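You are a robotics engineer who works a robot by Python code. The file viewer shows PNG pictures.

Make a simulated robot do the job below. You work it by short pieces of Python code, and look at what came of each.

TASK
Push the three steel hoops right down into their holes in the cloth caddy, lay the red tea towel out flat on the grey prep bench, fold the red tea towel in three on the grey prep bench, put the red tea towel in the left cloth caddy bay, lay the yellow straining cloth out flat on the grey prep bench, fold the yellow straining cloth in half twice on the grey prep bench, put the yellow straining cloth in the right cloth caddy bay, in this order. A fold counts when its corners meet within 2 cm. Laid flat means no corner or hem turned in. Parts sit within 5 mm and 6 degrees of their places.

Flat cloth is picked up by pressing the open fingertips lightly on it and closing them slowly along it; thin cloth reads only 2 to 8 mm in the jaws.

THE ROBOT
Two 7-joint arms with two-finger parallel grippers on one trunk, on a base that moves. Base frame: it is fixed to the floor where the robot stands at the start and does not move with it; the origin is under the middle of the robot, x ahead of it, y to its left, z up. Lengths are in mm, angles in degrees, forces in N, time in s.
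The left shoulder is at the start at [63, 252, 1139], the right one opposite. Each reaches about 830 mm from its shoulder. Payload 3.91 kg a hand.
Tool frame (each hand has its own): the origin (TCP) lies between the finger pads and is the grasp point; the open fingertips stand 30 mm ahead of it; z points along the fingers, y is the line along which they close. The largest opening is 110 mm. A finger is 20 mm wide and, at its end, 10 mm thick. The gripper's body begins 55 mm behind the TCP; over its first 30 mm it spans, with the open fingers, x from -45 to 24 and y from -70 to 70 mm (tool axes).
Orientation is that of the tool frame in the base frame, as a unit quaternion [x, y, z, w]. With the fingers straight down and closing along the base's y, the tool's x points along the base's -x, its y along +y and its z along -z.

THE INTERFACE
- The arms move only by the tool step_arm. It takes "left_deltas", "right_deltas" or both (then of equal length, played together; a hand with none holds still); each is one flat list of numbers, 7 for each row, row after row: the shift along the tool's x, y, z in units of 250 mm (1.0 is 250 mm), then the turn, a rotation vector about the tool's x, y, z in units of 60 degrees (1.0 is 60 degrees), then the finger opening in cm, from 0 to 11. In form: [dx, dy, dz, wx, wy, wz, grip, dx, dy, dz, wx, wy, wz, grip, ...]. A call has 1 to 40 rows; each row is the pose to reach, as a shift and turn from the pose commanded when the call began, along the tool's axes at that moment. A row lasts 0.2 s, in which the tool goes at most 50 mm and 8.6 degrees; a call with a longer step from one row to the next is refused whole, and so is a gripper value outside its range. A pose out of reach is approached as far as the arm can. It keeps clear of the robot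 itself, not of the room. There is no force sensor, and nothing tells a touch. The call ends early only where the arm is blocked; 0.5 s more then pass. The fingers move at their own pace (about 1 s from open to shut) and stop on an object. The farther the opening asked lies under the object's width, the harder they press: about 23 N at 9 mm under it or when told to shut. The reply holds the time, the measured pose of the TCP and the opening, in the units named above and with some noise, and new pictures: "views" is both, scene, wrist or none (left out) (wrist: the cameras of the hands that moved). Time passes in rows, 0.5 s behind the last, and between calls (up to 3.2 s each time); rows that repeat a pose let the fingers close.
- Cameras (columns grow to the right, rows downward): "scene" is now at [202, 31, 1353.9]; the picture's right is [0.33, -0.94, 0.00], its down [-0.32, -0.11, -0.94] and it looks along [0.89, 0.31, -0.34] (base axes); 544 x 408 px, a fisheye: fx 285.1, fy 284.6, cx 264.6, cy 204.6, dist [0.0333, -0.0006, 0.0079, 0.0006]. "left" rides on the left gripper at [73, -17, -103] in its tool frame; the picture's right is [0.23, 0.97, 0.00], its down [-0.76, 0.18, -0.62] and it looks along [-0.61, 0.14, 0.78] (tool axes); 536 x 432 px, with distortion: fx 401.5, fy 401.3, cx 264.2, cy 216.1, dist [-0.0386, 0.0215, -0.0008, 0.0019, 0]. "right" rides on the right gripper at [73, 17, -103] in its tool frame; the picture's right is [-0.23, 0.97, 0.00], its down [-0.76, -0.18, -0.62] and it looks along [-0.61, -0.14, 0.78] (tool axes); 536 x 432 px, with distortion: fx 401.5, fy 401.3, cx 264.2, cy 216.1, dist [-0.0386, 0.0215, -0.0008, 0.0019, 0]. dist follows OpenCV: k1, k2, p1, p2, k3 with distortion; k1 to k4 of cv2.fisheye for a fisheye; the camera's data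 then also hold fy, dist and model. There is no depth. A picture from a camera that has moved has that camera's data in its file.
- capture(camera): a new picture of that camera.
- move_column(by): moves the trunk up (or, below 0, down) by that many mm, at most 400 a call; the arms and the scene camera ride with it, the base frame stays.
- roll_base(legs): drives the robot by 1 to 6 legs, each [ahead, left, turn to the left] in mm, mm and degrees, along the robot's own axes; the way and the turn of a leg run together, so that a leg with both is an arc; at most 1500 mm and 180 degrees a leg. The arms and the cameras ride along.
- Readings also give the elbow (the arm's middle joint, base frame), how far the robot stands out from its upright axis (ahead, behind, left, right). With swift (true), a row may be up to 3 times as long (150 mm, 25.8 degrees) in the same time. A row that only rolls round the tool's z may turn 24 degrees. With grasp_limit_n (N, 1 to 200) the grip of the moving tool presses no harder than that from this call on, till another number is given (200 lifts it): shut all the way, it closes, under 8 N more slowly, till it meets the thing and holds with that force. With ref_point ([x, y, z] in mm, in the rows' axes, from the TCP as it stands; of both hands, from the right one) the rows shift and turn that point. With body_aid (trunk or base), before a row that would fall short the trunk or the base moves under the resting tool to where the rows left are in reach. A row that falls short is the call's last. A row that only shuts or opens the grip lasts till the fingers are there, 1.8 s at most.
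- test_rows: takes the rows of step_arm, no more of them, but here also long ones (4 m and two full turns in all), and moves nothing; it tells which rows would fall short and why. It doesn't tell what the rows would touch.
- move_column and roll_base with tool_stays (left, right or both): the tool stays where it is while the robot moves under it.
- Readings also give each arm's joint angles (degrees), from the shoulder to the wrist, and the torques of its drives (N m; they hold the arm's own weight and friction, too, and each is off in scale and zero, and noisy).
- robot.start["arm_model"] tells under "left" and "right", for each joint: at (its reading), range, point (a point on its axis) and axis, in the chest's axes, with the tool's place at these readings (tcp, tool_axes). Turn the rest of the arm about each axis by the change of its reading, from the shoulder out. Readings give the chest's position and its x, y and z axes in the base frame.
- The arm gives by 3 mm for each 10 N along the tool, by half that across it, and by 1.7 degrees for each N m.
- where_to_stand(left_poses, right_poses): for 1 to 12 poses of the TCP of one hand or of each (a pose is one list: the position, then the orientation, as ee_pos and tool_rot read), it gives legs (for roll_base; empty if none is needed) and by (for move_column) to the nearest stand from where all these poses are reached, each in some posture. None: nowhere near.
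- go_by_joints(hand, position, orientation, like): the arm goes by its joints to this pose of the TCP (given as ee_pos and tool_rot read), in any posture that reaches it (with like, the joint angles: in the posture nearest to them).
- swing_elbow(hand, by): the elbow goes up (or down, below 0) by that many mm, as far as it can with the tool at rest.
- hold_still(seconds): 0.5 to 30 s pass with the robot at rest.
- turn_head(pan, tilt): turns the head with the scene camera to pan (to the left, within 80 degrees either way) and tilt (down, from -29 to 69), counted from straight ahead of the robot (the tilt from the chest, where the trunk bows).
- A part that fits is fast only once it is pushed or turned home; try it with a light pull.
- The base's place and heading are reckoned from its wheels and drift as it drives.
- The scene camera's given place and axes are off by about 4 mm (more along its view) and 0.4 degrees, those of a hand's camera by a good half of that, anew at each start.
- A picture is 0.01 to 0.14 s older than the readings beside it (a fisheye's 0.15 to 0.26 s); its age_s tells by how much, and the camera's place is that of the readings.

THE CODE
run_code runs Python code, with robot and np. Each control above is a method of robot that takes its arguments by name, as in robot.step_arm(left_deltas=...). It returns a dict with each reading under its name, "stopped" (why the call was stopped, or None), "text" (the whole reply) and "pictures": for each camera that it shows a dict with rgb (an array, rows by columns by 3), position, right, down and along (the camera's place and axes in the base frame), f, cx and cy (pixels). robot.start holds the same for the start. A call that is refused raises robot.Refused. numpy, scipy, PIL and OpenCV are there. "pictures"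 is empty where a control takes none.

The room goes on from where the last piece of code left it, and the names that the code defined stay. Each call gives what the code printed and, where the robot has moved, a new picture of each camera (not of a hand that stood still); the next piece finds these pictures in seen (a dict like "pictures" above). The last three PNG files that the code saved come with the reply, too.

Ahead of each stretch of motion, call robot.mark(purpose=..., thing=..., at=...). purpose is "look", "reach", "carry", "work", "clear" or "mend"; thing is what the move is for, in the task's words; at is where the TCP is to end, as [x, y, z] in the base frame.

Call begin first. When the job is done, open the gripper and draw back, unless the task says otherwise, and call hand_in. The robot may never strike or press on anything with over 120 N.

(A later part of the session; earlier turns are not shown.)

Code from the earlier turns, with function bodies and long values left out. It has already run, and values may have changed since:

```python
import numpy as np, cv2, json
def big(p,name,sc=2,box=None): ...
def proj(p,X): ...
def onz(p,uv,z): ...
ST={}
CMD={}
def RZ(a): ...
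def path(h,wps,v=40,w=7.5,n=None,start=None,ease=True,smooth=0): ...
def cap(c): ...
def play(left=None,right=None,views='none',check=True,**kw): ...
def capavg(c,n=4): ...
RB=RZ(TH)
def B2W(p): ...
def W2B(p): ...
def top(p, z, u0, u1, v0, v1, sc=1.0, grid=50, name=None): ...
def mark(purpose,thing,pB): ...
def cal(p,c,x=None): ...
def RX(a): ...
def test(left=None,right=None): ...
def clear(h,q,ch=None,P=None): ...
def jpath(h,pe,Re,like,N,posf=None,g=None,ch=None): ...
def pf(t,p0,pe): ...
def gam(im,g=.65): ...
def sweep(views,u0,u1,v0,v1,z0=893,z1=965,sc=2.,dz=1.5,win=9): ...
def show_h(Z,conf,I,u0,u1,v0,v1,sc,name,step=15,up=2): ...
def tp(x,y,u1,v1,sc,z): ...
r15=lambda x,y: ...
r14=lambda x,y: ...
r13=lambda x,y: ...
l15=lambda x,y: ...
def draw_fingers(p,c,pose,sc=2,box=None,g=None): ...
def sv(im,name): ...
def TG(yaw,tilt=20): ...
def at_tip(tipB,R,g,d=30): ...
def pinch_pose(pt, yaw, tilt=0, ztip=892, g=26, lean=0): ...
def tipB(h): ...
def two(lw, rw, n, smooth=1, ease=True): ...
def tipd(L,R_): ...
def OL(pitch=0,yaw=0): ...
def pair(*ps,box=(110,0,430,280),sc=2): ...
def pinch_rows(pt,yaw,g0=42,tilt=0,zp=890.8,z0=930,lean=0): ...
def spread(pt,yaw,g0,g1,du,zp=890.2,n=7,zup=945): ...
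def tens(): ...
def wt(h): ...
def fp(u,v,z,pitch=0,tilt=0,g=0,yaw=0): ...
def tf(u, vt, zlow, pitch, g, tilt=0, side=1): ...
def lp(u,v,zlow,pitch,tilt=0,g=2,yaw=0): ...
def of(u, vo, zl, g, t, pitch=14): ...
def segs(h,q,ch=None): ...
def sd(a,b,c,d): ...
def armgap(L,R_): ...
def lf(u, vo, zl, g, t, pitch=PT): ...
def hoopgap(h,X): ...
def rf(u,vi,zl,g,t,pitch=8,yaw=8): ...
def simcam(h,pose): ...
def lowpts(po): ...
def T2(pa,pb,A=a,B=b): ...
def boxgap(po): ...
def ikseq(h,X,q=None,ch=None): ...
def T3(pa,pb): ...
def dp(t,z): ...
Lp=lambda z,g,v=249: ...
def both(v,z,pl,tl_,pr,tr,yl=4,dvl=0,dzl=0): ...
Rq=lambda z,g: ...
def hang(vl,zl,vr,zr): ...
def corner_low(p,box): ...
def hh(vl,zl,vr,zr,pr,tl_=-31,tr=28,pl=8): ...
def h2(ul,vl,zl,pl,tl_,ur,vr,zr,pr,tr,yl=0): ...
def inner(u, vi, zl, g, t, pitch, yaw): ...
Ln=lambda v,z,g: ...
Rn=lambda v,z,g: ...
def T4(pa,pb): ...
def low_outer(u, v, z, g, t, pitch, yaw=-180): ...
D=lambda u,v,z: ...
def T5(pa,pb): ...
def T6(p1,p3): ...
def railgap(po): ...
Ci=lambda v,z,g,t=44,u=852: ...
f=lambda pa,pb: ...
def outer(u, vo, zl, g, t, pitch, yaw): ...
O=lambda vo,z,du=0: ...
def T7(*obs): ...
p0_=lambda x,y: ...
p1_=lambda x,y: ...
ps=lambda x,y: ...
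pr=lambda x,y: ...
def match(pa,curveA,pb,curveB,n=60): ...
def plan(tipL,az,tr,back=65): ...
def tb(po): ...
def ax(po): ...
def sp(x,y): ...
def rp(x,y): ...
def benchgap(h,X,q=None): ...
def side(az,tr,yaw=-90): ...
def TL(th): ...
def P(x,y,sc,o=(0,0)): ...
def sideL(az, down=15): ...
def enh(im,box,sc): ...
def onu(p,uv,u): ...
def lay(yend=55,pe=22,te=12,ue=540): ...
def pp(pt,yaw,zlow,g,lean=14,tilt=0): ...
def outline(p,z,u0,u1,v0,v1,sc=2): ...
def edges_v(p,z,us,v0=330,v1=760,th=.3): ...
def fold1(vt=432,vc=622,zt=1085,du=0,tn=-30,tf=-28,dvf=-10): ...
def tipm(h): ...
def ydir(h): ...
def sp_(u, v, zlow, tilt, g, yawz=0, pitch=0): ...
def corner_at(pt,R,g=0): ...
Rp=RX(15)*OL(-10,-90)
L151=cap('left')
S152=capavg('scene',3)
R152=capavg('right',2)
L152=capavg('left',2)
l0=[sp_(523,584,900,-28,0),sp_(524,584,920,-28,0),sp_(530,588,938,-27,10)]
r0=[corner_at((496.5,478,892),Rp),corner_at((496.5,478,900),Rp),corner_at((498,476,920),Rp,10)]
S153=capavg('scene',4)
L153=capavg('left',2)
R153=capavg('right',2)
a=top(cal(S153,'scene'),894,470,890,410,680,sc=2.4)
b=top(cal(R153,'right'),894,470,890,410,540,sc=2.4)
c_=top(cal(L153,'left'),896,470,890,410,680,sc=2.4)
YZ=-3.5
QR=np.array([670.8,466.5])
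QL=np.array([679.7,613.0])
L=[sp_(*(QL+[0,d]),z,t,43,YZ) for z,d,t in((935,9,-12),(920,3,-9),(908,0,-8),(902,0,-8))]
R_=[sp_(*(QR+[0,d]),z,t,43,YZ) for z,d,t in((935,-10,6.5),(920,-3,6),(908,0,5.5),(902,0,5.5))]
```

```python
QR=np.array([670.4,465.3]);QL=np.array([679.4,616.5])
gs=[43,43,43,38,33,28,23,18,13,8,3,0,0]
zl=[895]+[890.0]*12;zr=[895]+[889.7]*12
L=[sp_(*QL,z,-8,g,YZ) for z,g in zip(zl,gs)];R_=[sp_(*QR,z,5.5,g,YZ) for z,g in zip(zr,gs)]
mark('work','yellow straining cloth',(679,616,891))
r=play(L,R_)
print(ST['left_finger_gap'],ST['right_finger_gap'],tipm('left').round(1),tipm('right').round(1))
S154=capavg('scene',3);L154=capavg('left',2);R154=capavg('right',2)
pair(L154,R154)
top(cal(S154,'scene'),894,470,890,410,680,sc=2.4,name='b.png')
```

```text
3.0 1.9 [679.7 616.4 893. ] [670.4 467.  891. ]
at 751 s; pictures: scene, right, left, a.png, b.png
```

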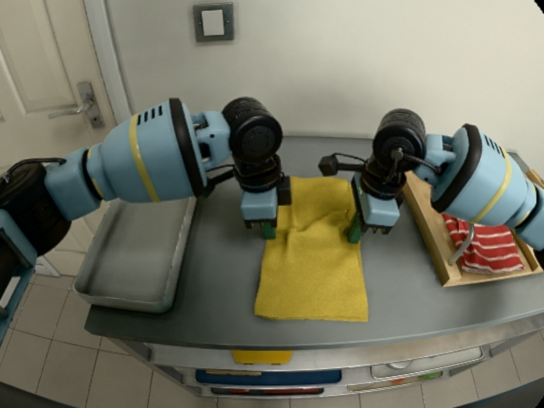

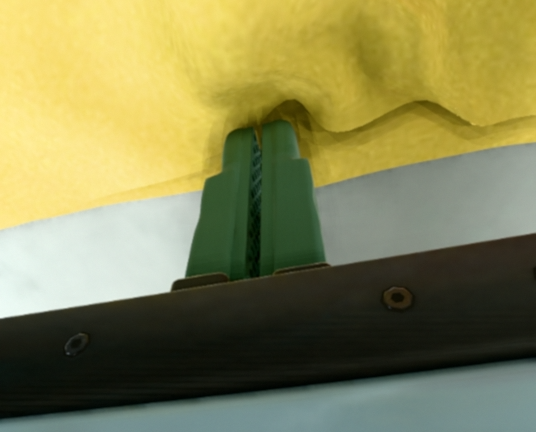

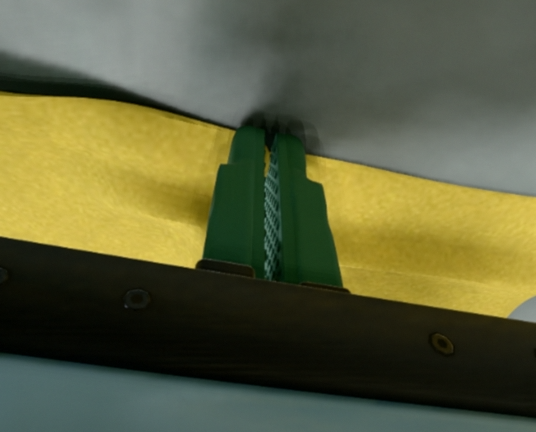

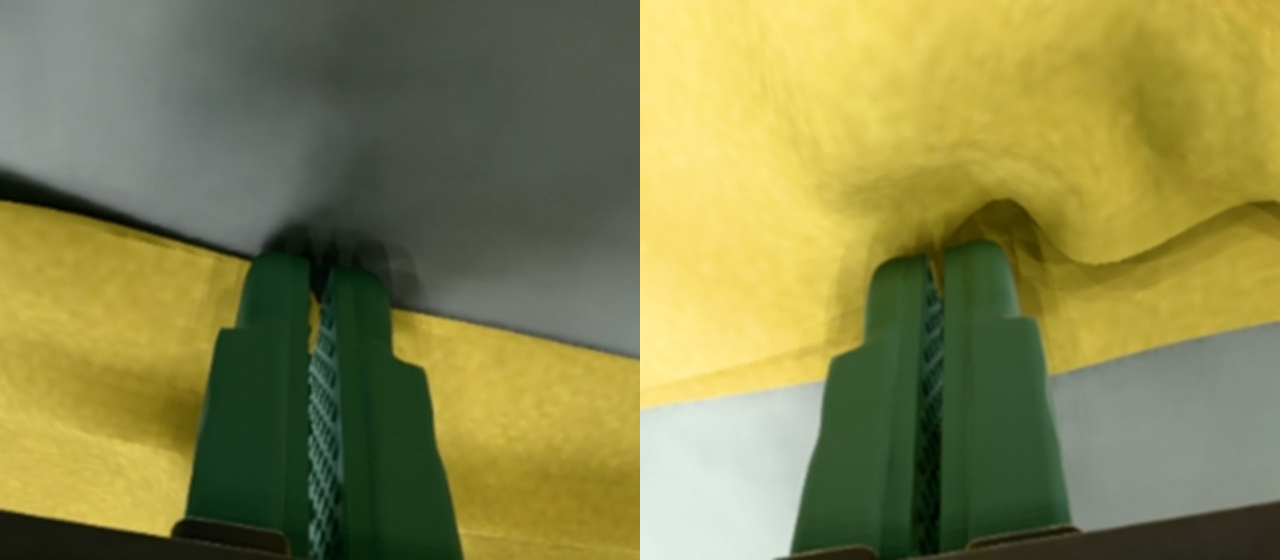

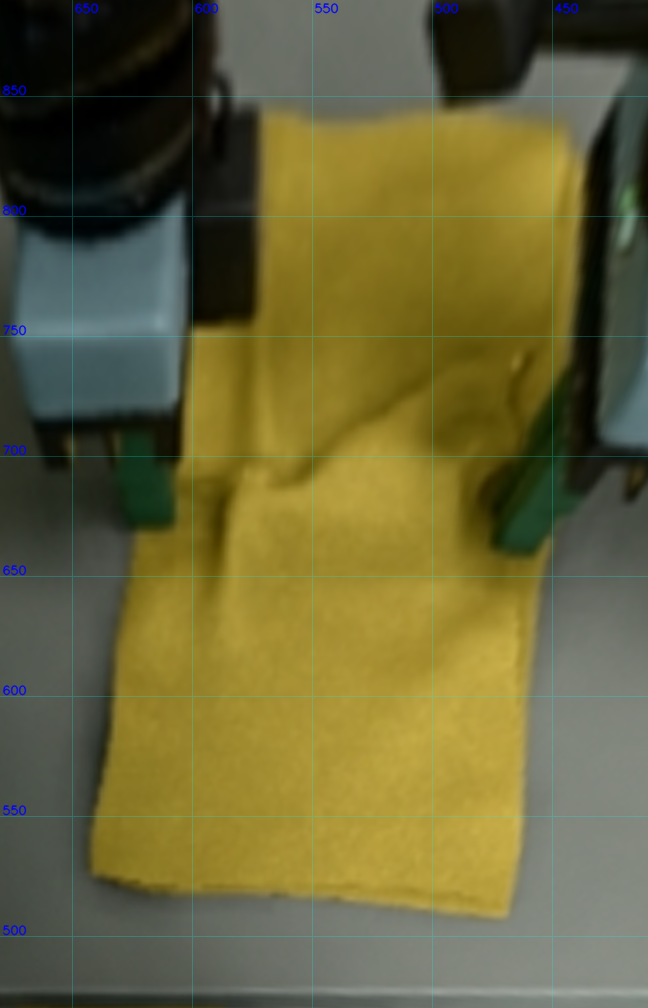

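```python
def hold2(u,z,pitch,yz=0,vc=541,tl=-8,tr=5.5,d=151.5,g=0):
    e=RZ(yz).apply([0,1,0])[:2]*d/2;c=np.array([u,vc])
    return (at_tip([*(c+e),z],RZ(yz)*RX(tl)*OL(pitch,-90),g),at_tip([*(c-e),z],RZ(yz)*RX(tr)*OL(pitch,-90),g))
W=[hold2(675,925,0,-3.5),hold2(690,1010,2,-2.5),hold2(740,1080,8,0)]
L,R_=two([w[0] for w in W],[w[1] for w in W],[3,4,4])
print(test(L,R_),min(armgap(L,R_)),min(hoopgap('right',R_)))
mark('work','yellow straining cloth',(740,617,1080))
r=play(L,R_)
print(ST['left_finger_gap'],ST['right_finger_gap'],tipm('left').round(1),tipm('right').round(1))
```

```text
every row is in reach (21, 0) 17
3.0 1.9 [ 737.9  618.8 1079.1] [ 740.1  464.3 1079.9]
at 754 s; pictures: scene, right, left
```

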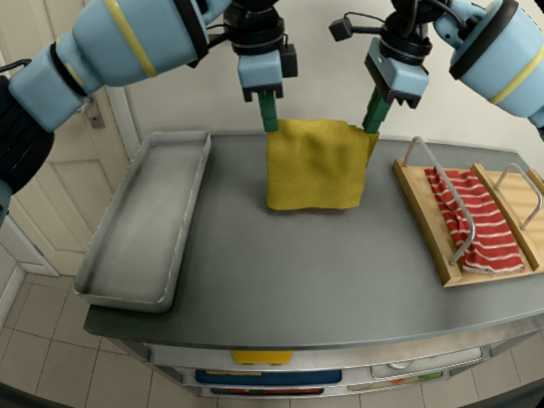

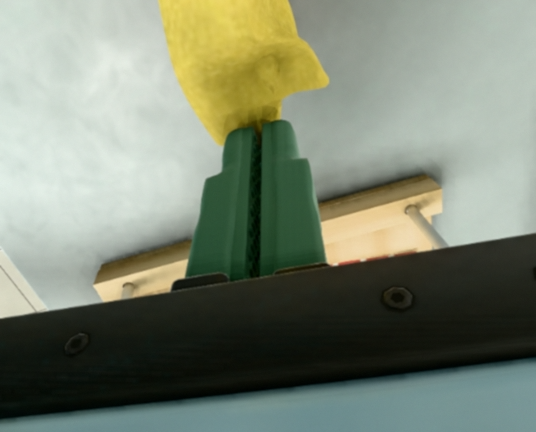

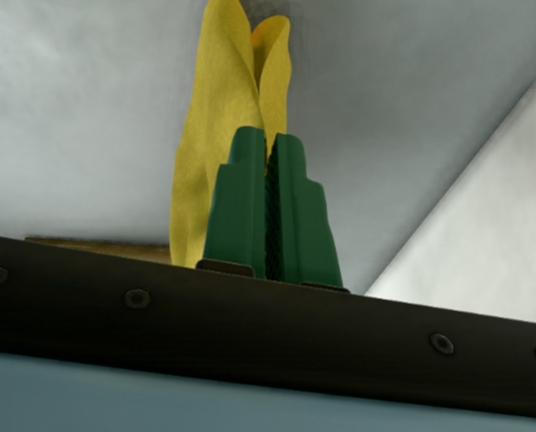

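```python
S155=cap('scene');L155=cap('left');R155=cap('right')
big(gam(S155['rgb'],.7),'a.png',5,box=(230,70,420,240));big(gam(R155['rgb'],.8),'b.png',1.5);big(gam(L155['rgb'],.8),'c.png',1.5)
```

```text
at 756 s; pictures: a.png, b.png, c.png
```

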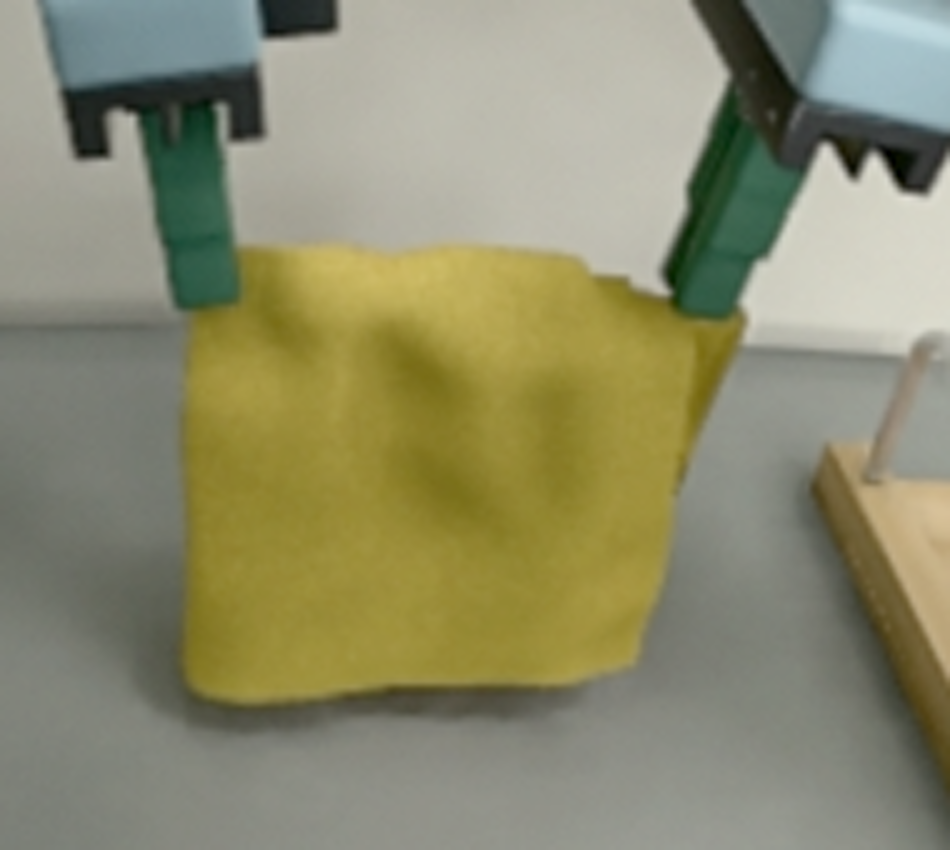

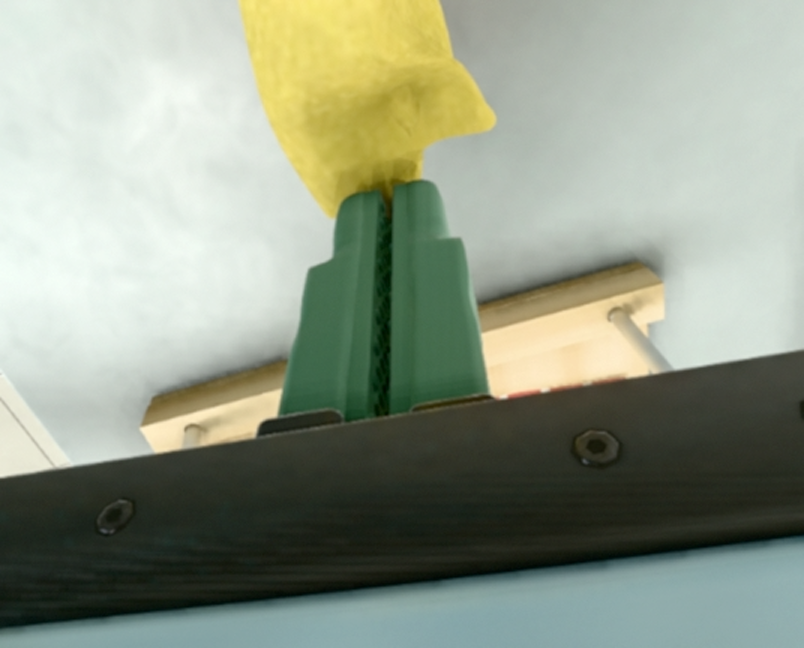

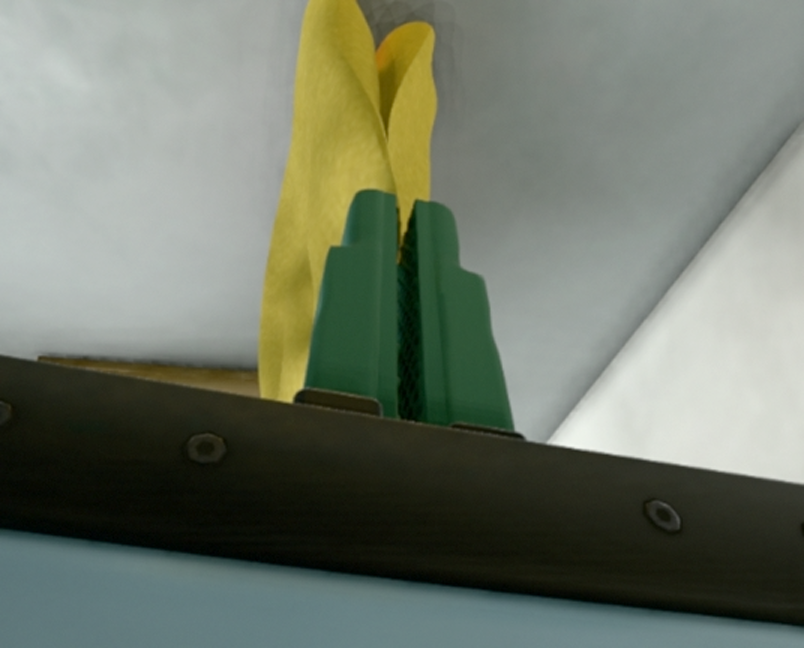

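```python
W=[hold2(785,1076,16),hold2(803,1063,20),hold2(768,1038,24),hold2(672,940,32),hold2(636,902.5,35)]
L,R_=two([w[0] for w in W],[w[1] for w in W],[3,2,2,6,3])
print(test(L,R_),min(armgap(L,R_)),min(hoopgap('right',R_)),lowpts(L[-1])[:,2].min().round(1),lowpts(R_[-1])[:,2].min().round(1))
mark('work','yellow straining cloth',(636,617,902))
r=play(L,R_)
print(ST['left_finger_gap'],ST['right_finger_gap'],tipm('left').round(1),tipm('right').round(1))
S156=capavg('scene',3);top(cal(S156,'scene'),897,590,850,410,680,sc=3.5,name='b.png')
```

```text
every row is in reach (16, 0) 52 895.4 895.8
3.0 2.0 [634.5 615.9 901.9] [635.4 466.5 899.8]
at 760 s; pictures: scene, right, left, b.png
```

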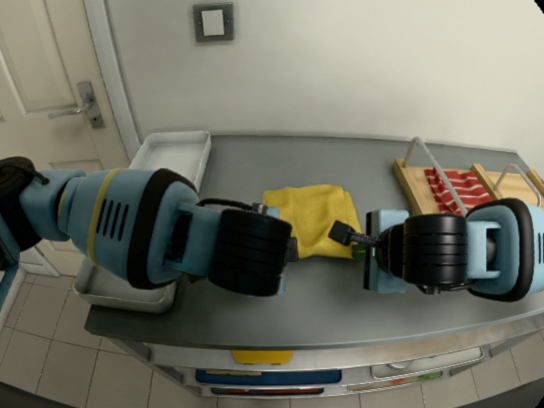

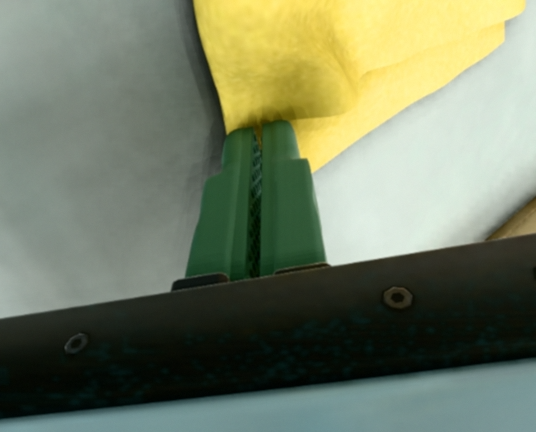

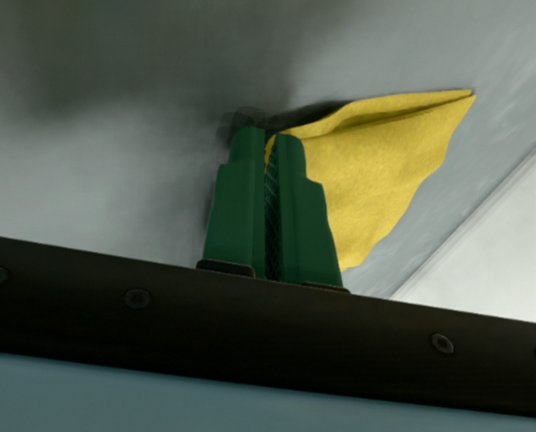

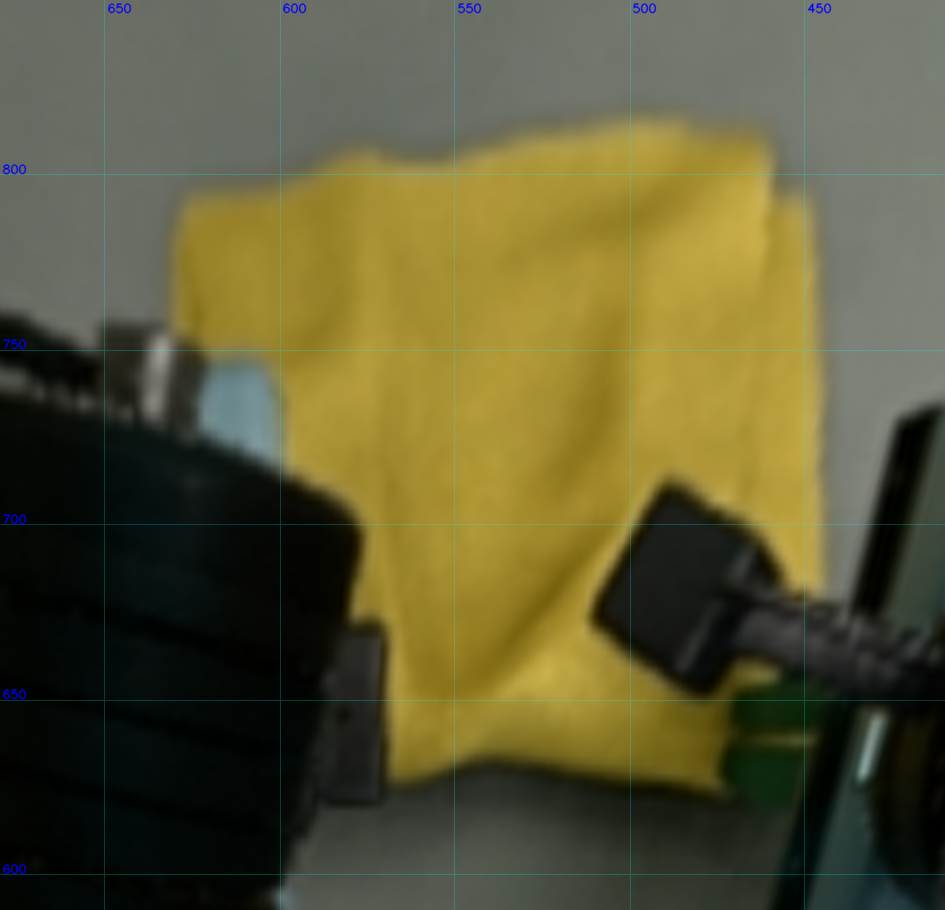

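```python
s=cal(S155,'scene');so=(230,70)
for q in[(637,665),(580,685),(400,688),(240,703),(186,680),(693,340),(680,490),(745,318)]:
    print(q,[onu(s,P(*q,5,so),u).round().tolist() for u in(725,740,755)])
R156=capavg('right',4);L156=capavg('left',4)
big(gam(R156['rgb'],1.4),'a.png',4,box=(280,0,536,190))
sv(enh(L156['rgb'],(270,70,490,280),5),'c.png')
sv(enh(S155['rgb'],(255,110,390,220),8),'b.png')
```

```text
(637, 665) [[725.0, 453.0, 930.0], [740.0, 445.0, 915.0], [755.0, 438.0, 900.0]]
(580, 685) [[725.0, 473.0, 919.0], [740.0, 466.0, 904.0], [755.0, 460.0, 888.0]]
(400, 688) [[725.0, 542.0, 917.0], [740.0, 539.0, 902.0], [755.0, 535.0, 886.0]]
(240, 703) [[725.0, 602.0, 909.0], [740.0, 601.0, 893.0], [755.0, 600.0, 876.0]]
(186, 680) [[725.0, 622.0, 921.0], [740.0, 622.0, 906.0], [755.0, 622.0, 890.0]]
(693, 340) [[725.0, 467.0, 1075.0], [740.0, 460.0, 1065.0], [755.0, 454.0, 1056.0]]
(680, 490) [[725.0, 457.0, 1015.0], [740.0, 450.0, 1003.0], [755.0, 443.0, 991.0]]
(745, 318) [[725.0, 452.0, 1084.0], [740.0, 444.0, 1075.0], [755.0, 437.0, 1066.0]]
at 760 s; pictures: a.png, c.png, b.png
```

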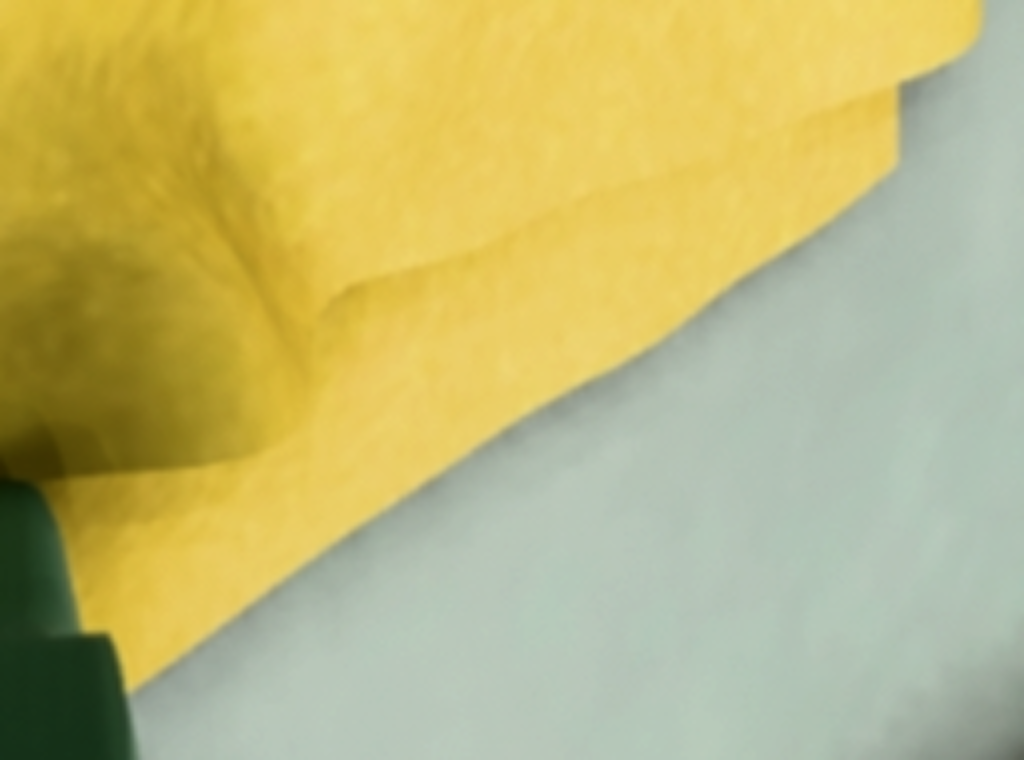

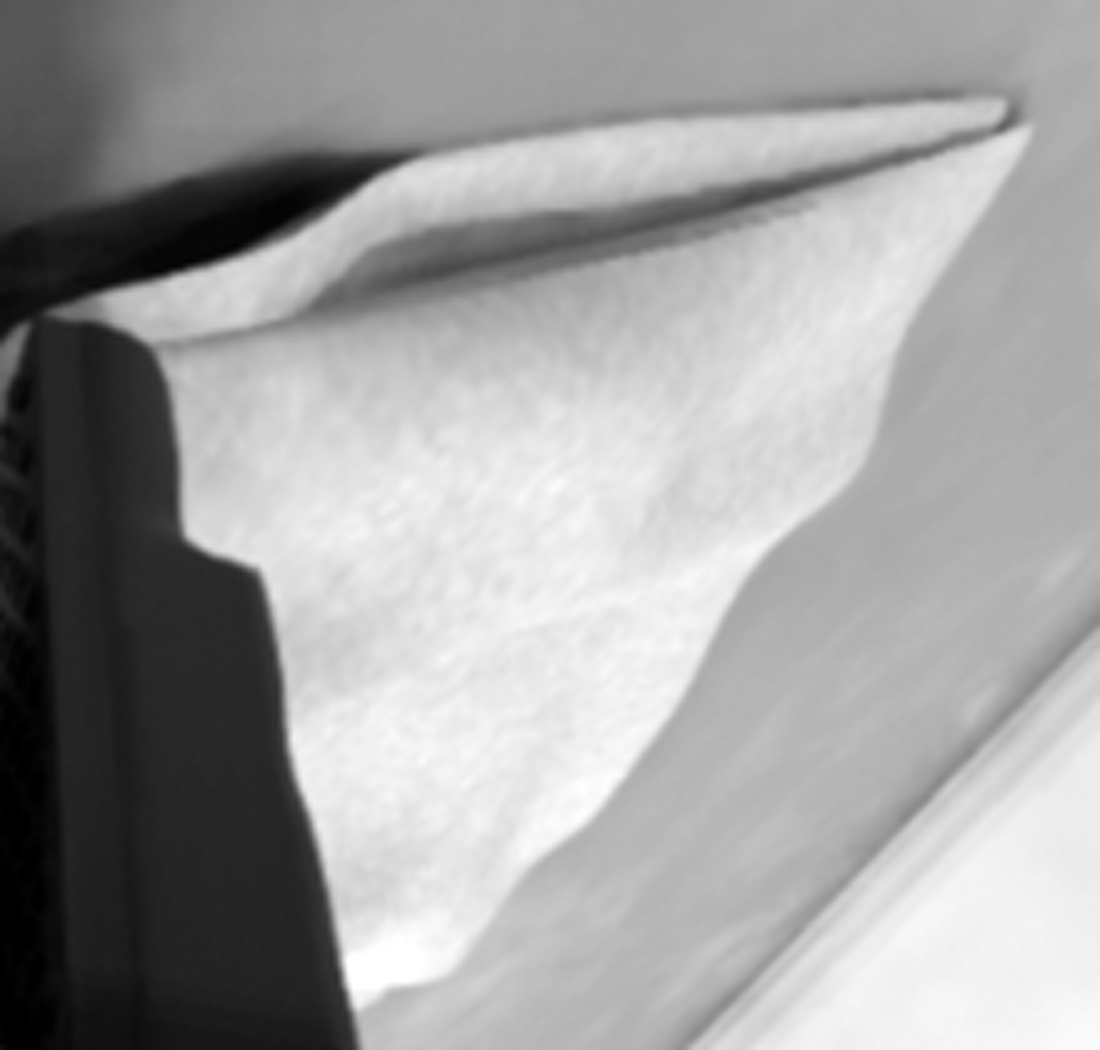

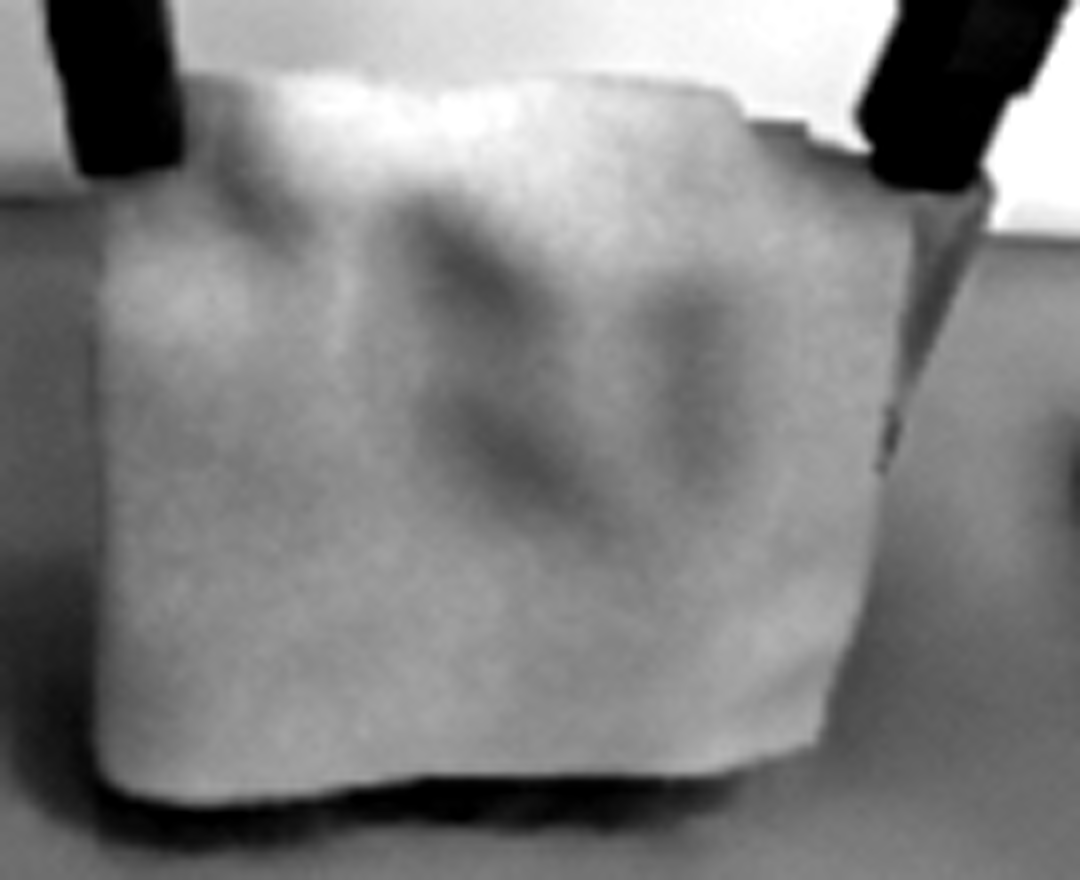

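```python
W=[hold2(635,904,35,g=11),hold2(632,907,35,g=16),hold2(618,917,33,g=18),hold2(600,940,24,g=22,d=165,tl=-11,tr=8),hold2(600,965,18,g=30,d=200,tl=-14,tr=10)]
L=[w[0] for w in W];R_=[w[1] for w in W]
L=L[:3]+path('left',L[3:],start=L[2],n=4,ease=False);R_=R_[:3]+path('right',R_[3:],start=R_[2],n=4,ease=False)
print(test(L,R_),min(armgap(L,R_)),min(hoopgap('right',R_)))
mark('clear','yellow straining cloth',(600,641,965))
r=play(L,R_)
S157=capavg('scene',4);R157=capavg('right',3);L157=capavg('left',3)
top(cal(S157,'scene'),897,590,850,410,680,sc=3.5,name='b.png')
big(gam(R157['rgb'],1.3),'a.png',2);big(gam(L157['rgb'],1.),'c.png',2)
```

```text
every row is in reach (16, 0) 55
at 762 s; pictures: scene, right, left, b.png, a.png, c.png
```

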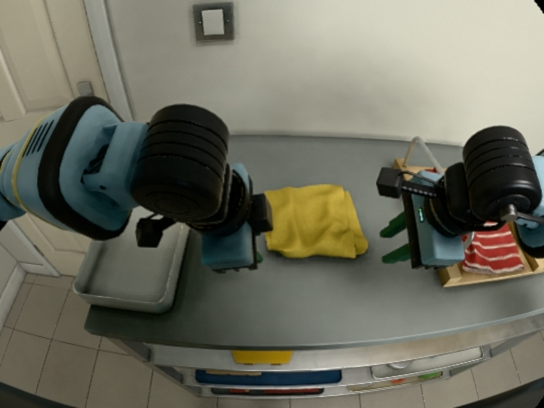

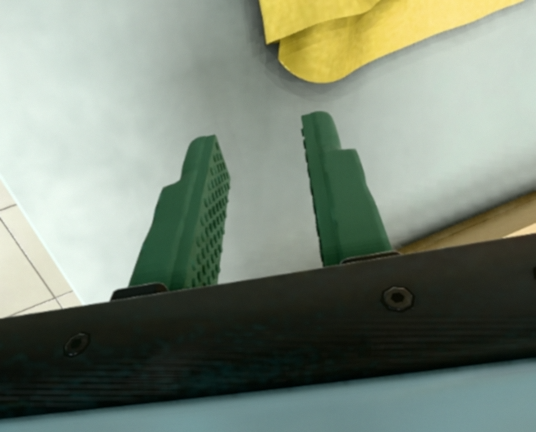

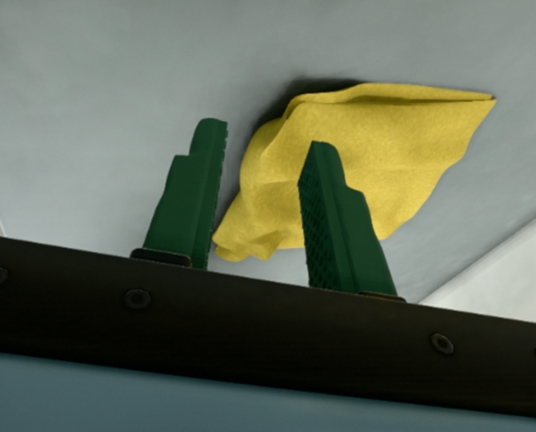

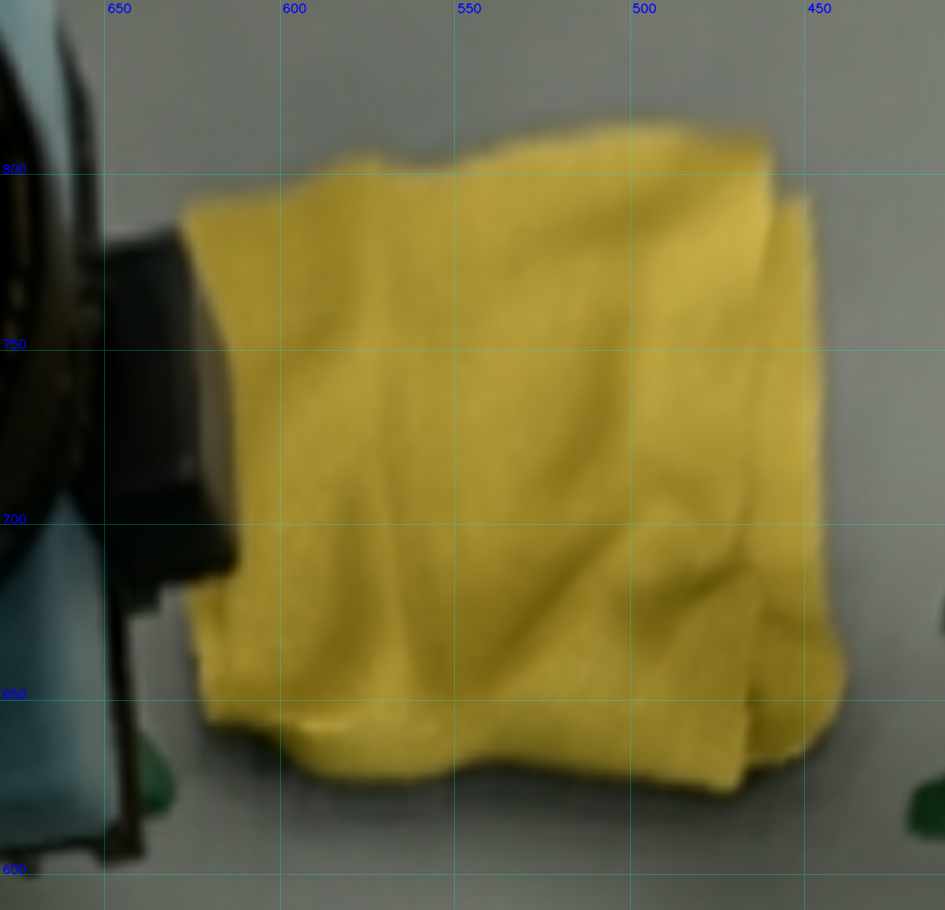

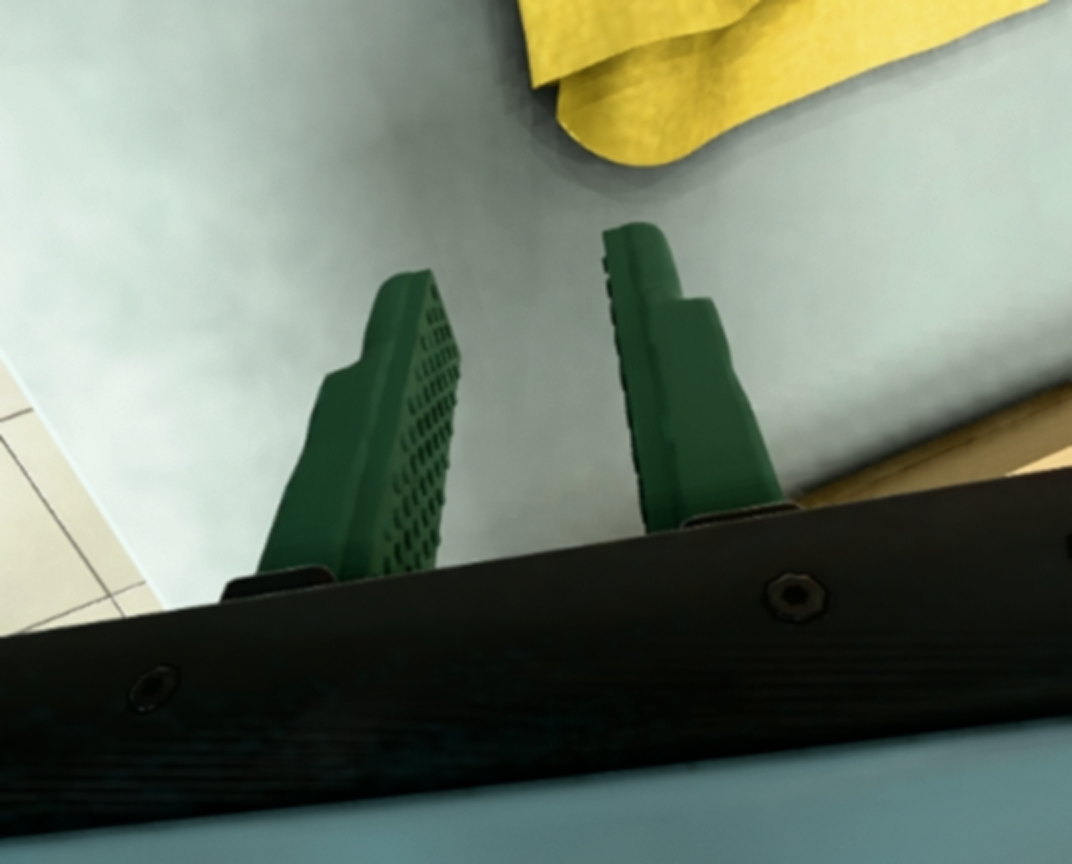

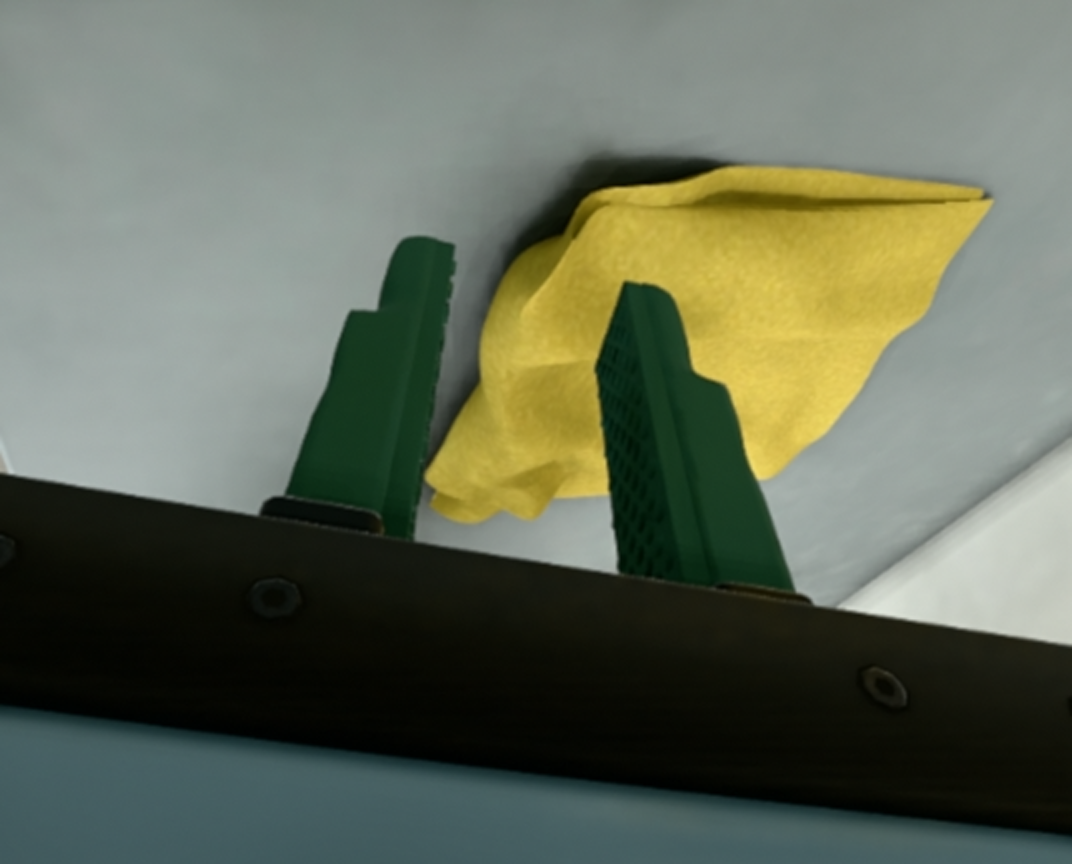

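```python
s=cal(S157,'scene');s6=cal(S156,'scene');r6=cal(R156,'right');l7=cal(L157,'left');l6=cal(L156,'left')
big(gam(S157['rgb'],.9),'a.png',10,box=(300,170,380,265))
for nm,q in(('FT',(978,35)),('FL',(898,162))):
    print(nm,[W2B(onz(r6,P(*q,4,(280,0)),z)).round(1).tolist() for z in(894,897,900,905)])
print('FT scene',[W2B(onz(s,proj(s,B2W([809,459,897])),z)).round(1).tolist() for z in(894,897,900,905)])
print('FL scene',[W2B(onz(s,proj(s,B2W([793,448,897])),z)).round(1).tolist() for z in(894,897,900,905)])
print('crease ends',T7((l7,P(993,199,2)),(l6,P(1033,127,5,(270,70)))),T7((l7,P(982,190,2)),(l6,P(1006,103,5,(270,70)))))
```

```text
FT [[810.7, 461.5, 894.0], [805.2, 463.0, 897.0], [799.7, 464.5, 900.0], [790.5, 467.0, 905.0]]
FL [[793.5, 451.0, 894.0], [788.4, 452.7, 897.0], [783.3, 454.5, 900.0], [774.8, 457.4, 905.0]]
FT scene [[812.4, 457.8, 894.0], [809.1, 459.0, 897.0], [805.8, 460.3, 900.0], [800.2, 462.3, 905.0]]
FL scene [[796.3, 446.7, 894.0], [793.1, 448.0, 897.0], [789.9, 449.3, 900.0], [784.5, 451.5, 905.0]]
crease ends ([792.0, 629.0, 896.0], [[0.0, -0.0], [-0.0, 0.0]]) ([787.0, 630.0, 893.0], [[0.2, -0.4], [-0.1, 0.4]])
at 762 s; pictures: a.png
```

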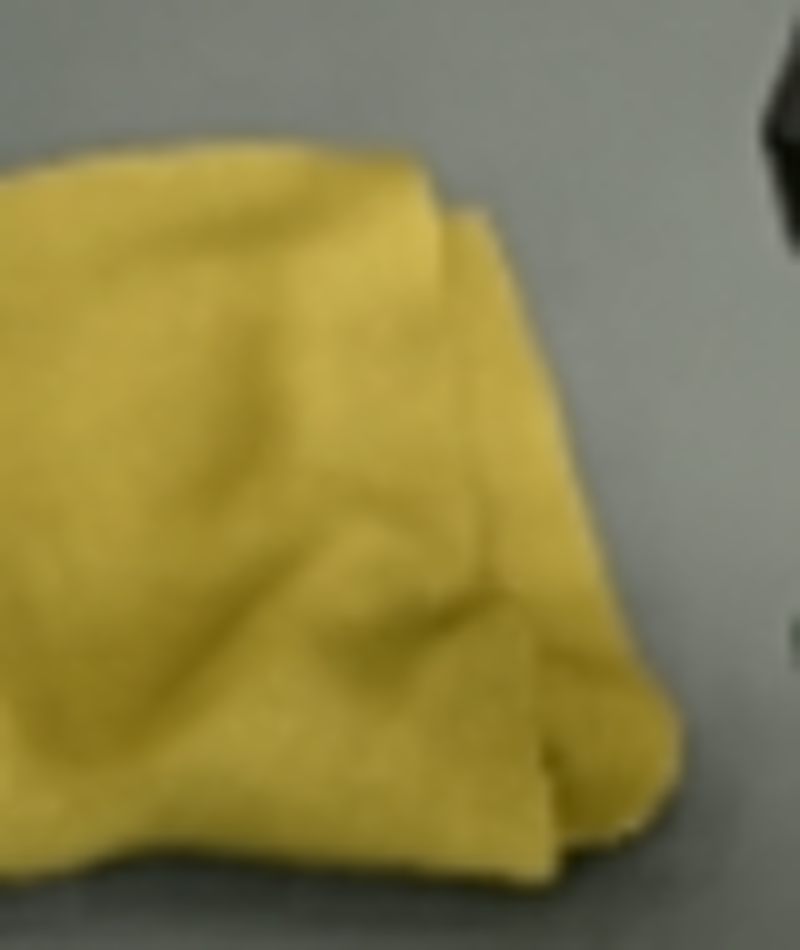

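```python
def twof(F,N,zF,dz,tilt=0):
    # far finger centre F, near finger centre N (u,v); zF = height of the far tip; near tip dz higher; yaw -90 family
    F=np.array(F,float);N=np.array(N,float);d=F-N;D=np.linalg.norm(d);az=np.degrees(np.arctan2(d[1],d[0]))
    pit=-np.degrees(np.arctan2(dz,D))
    R=RZ(az)*RX(tilt)*OL(pit,-90)
    return at_tip([*((F+N)/2),zF+dz/2+10*abs(np.sin(np.radians(tilt)))],R,D-8)
F0=(778,451);N0=(718,481)
R_=path('right',[sp_(690,455,955,5,50,-15,6),twof(F0,N0,935,2),twof(F0,N0,908,2)],v=30,smooth=1)
print(test(None,R_),min(armgap([tuple(CMD['left'])],R_)),min(hoopgap('right',R_)),[tb(x).tolist() for x in R_])
mark('mend','yellow straining cloth',(748,466,895))
r=play(None,R_)
print(tipm('right').round(1),tipB('right').round(1),ydir('right').round(4),(RB.inv()*CMD['right'][1]).apply([0,1,0]).round(4),ST['right_finger_gap'])
R158=capavg('right',4);big(gam(R158['rgb'],1.3),'a.png',2)
top(cal(R158,'right'),895,660,830,420,520,sc=5,grid=10,name='b.png')
```

```text
every row is in reach (84, 0) 38 [[616.0, 443.0, 963.0], [638.0, 447.0, 961.0], [663.0, 451.0, 958.0], [688.0, 455.0, 955.0], [712.0, 459.0, 948.0], [733.0, 463.0, 938.0], [745.0, 465.0, 924.0], [748.0, 466.0, 909.0]]
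[745.6 467.1 909.3] [748. 466. 909.] [ 0.89 -0.45 -0.03] [ 0.89 -0.45 -0.03] 58.6
at 764 s; pictures: scene, right, a.png, b.png
```

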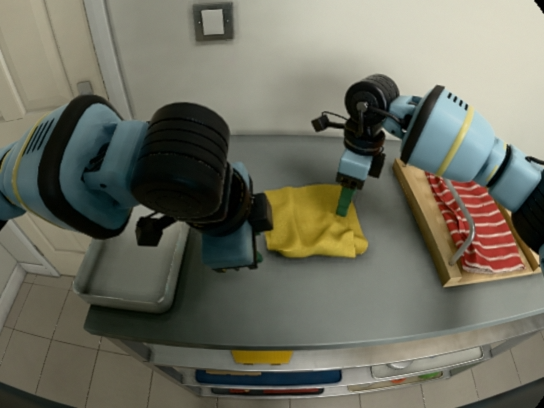

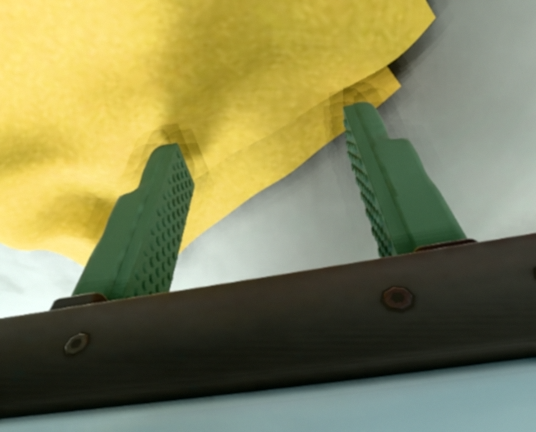

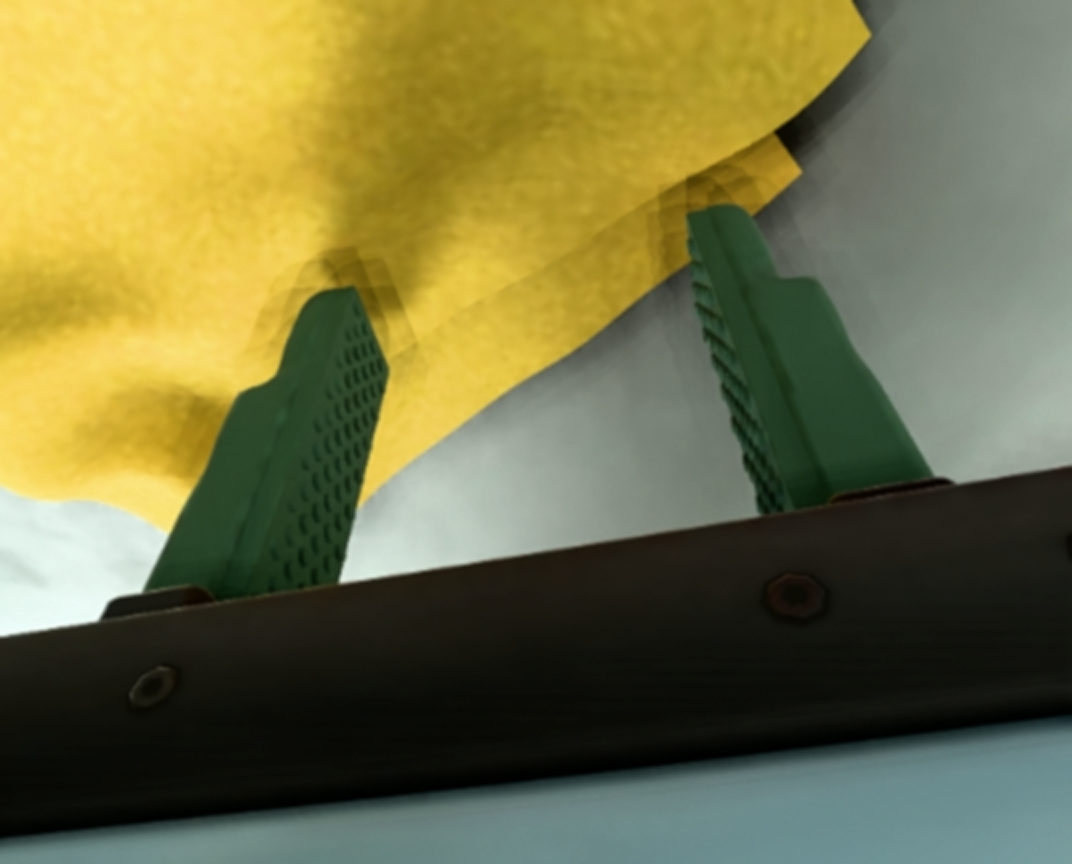

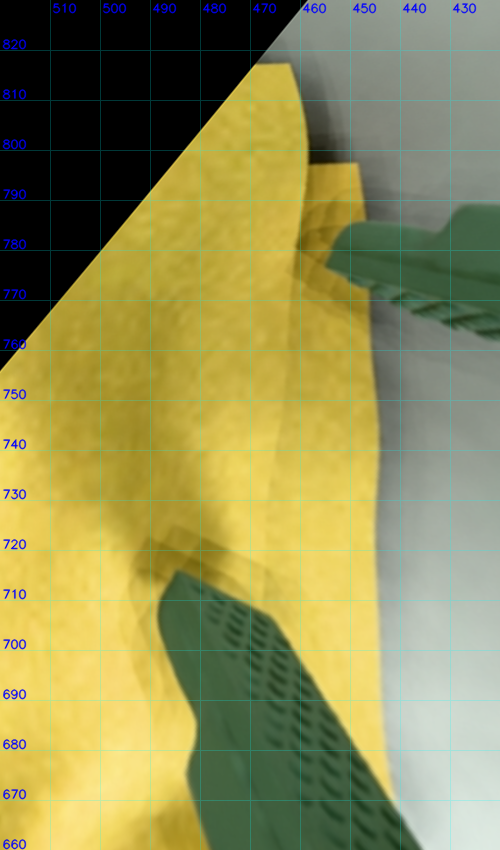

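```python
F0=np.array([779,448.]);N0=np.array([720,480.]);N1=np.array([705,476.])
R_=[twof(F0,N0,z,2.8) for z in(900,894,889.3,889.3)]+[twof(F0,N0+(N1-N0)*t,889.3,2.9) for t in(.33,.67,1,1,1)]
r=play(None,R_)
print(tipm('right').round(1),tipB('right').round(1),ST['right_finger_gap'])
R159=capavg('right',4);big(gam(R159['rgb'],1.3),'a.png',2)
top(cal(R159,'right'),895,660,830,420,520,sc=5,grid=10,name='b.png')
```

```text
[743.7 462.2 892.3] [742.  462.  890.8] 71.6
at 766 s; pictures: scene, right, a.png, b.png
```

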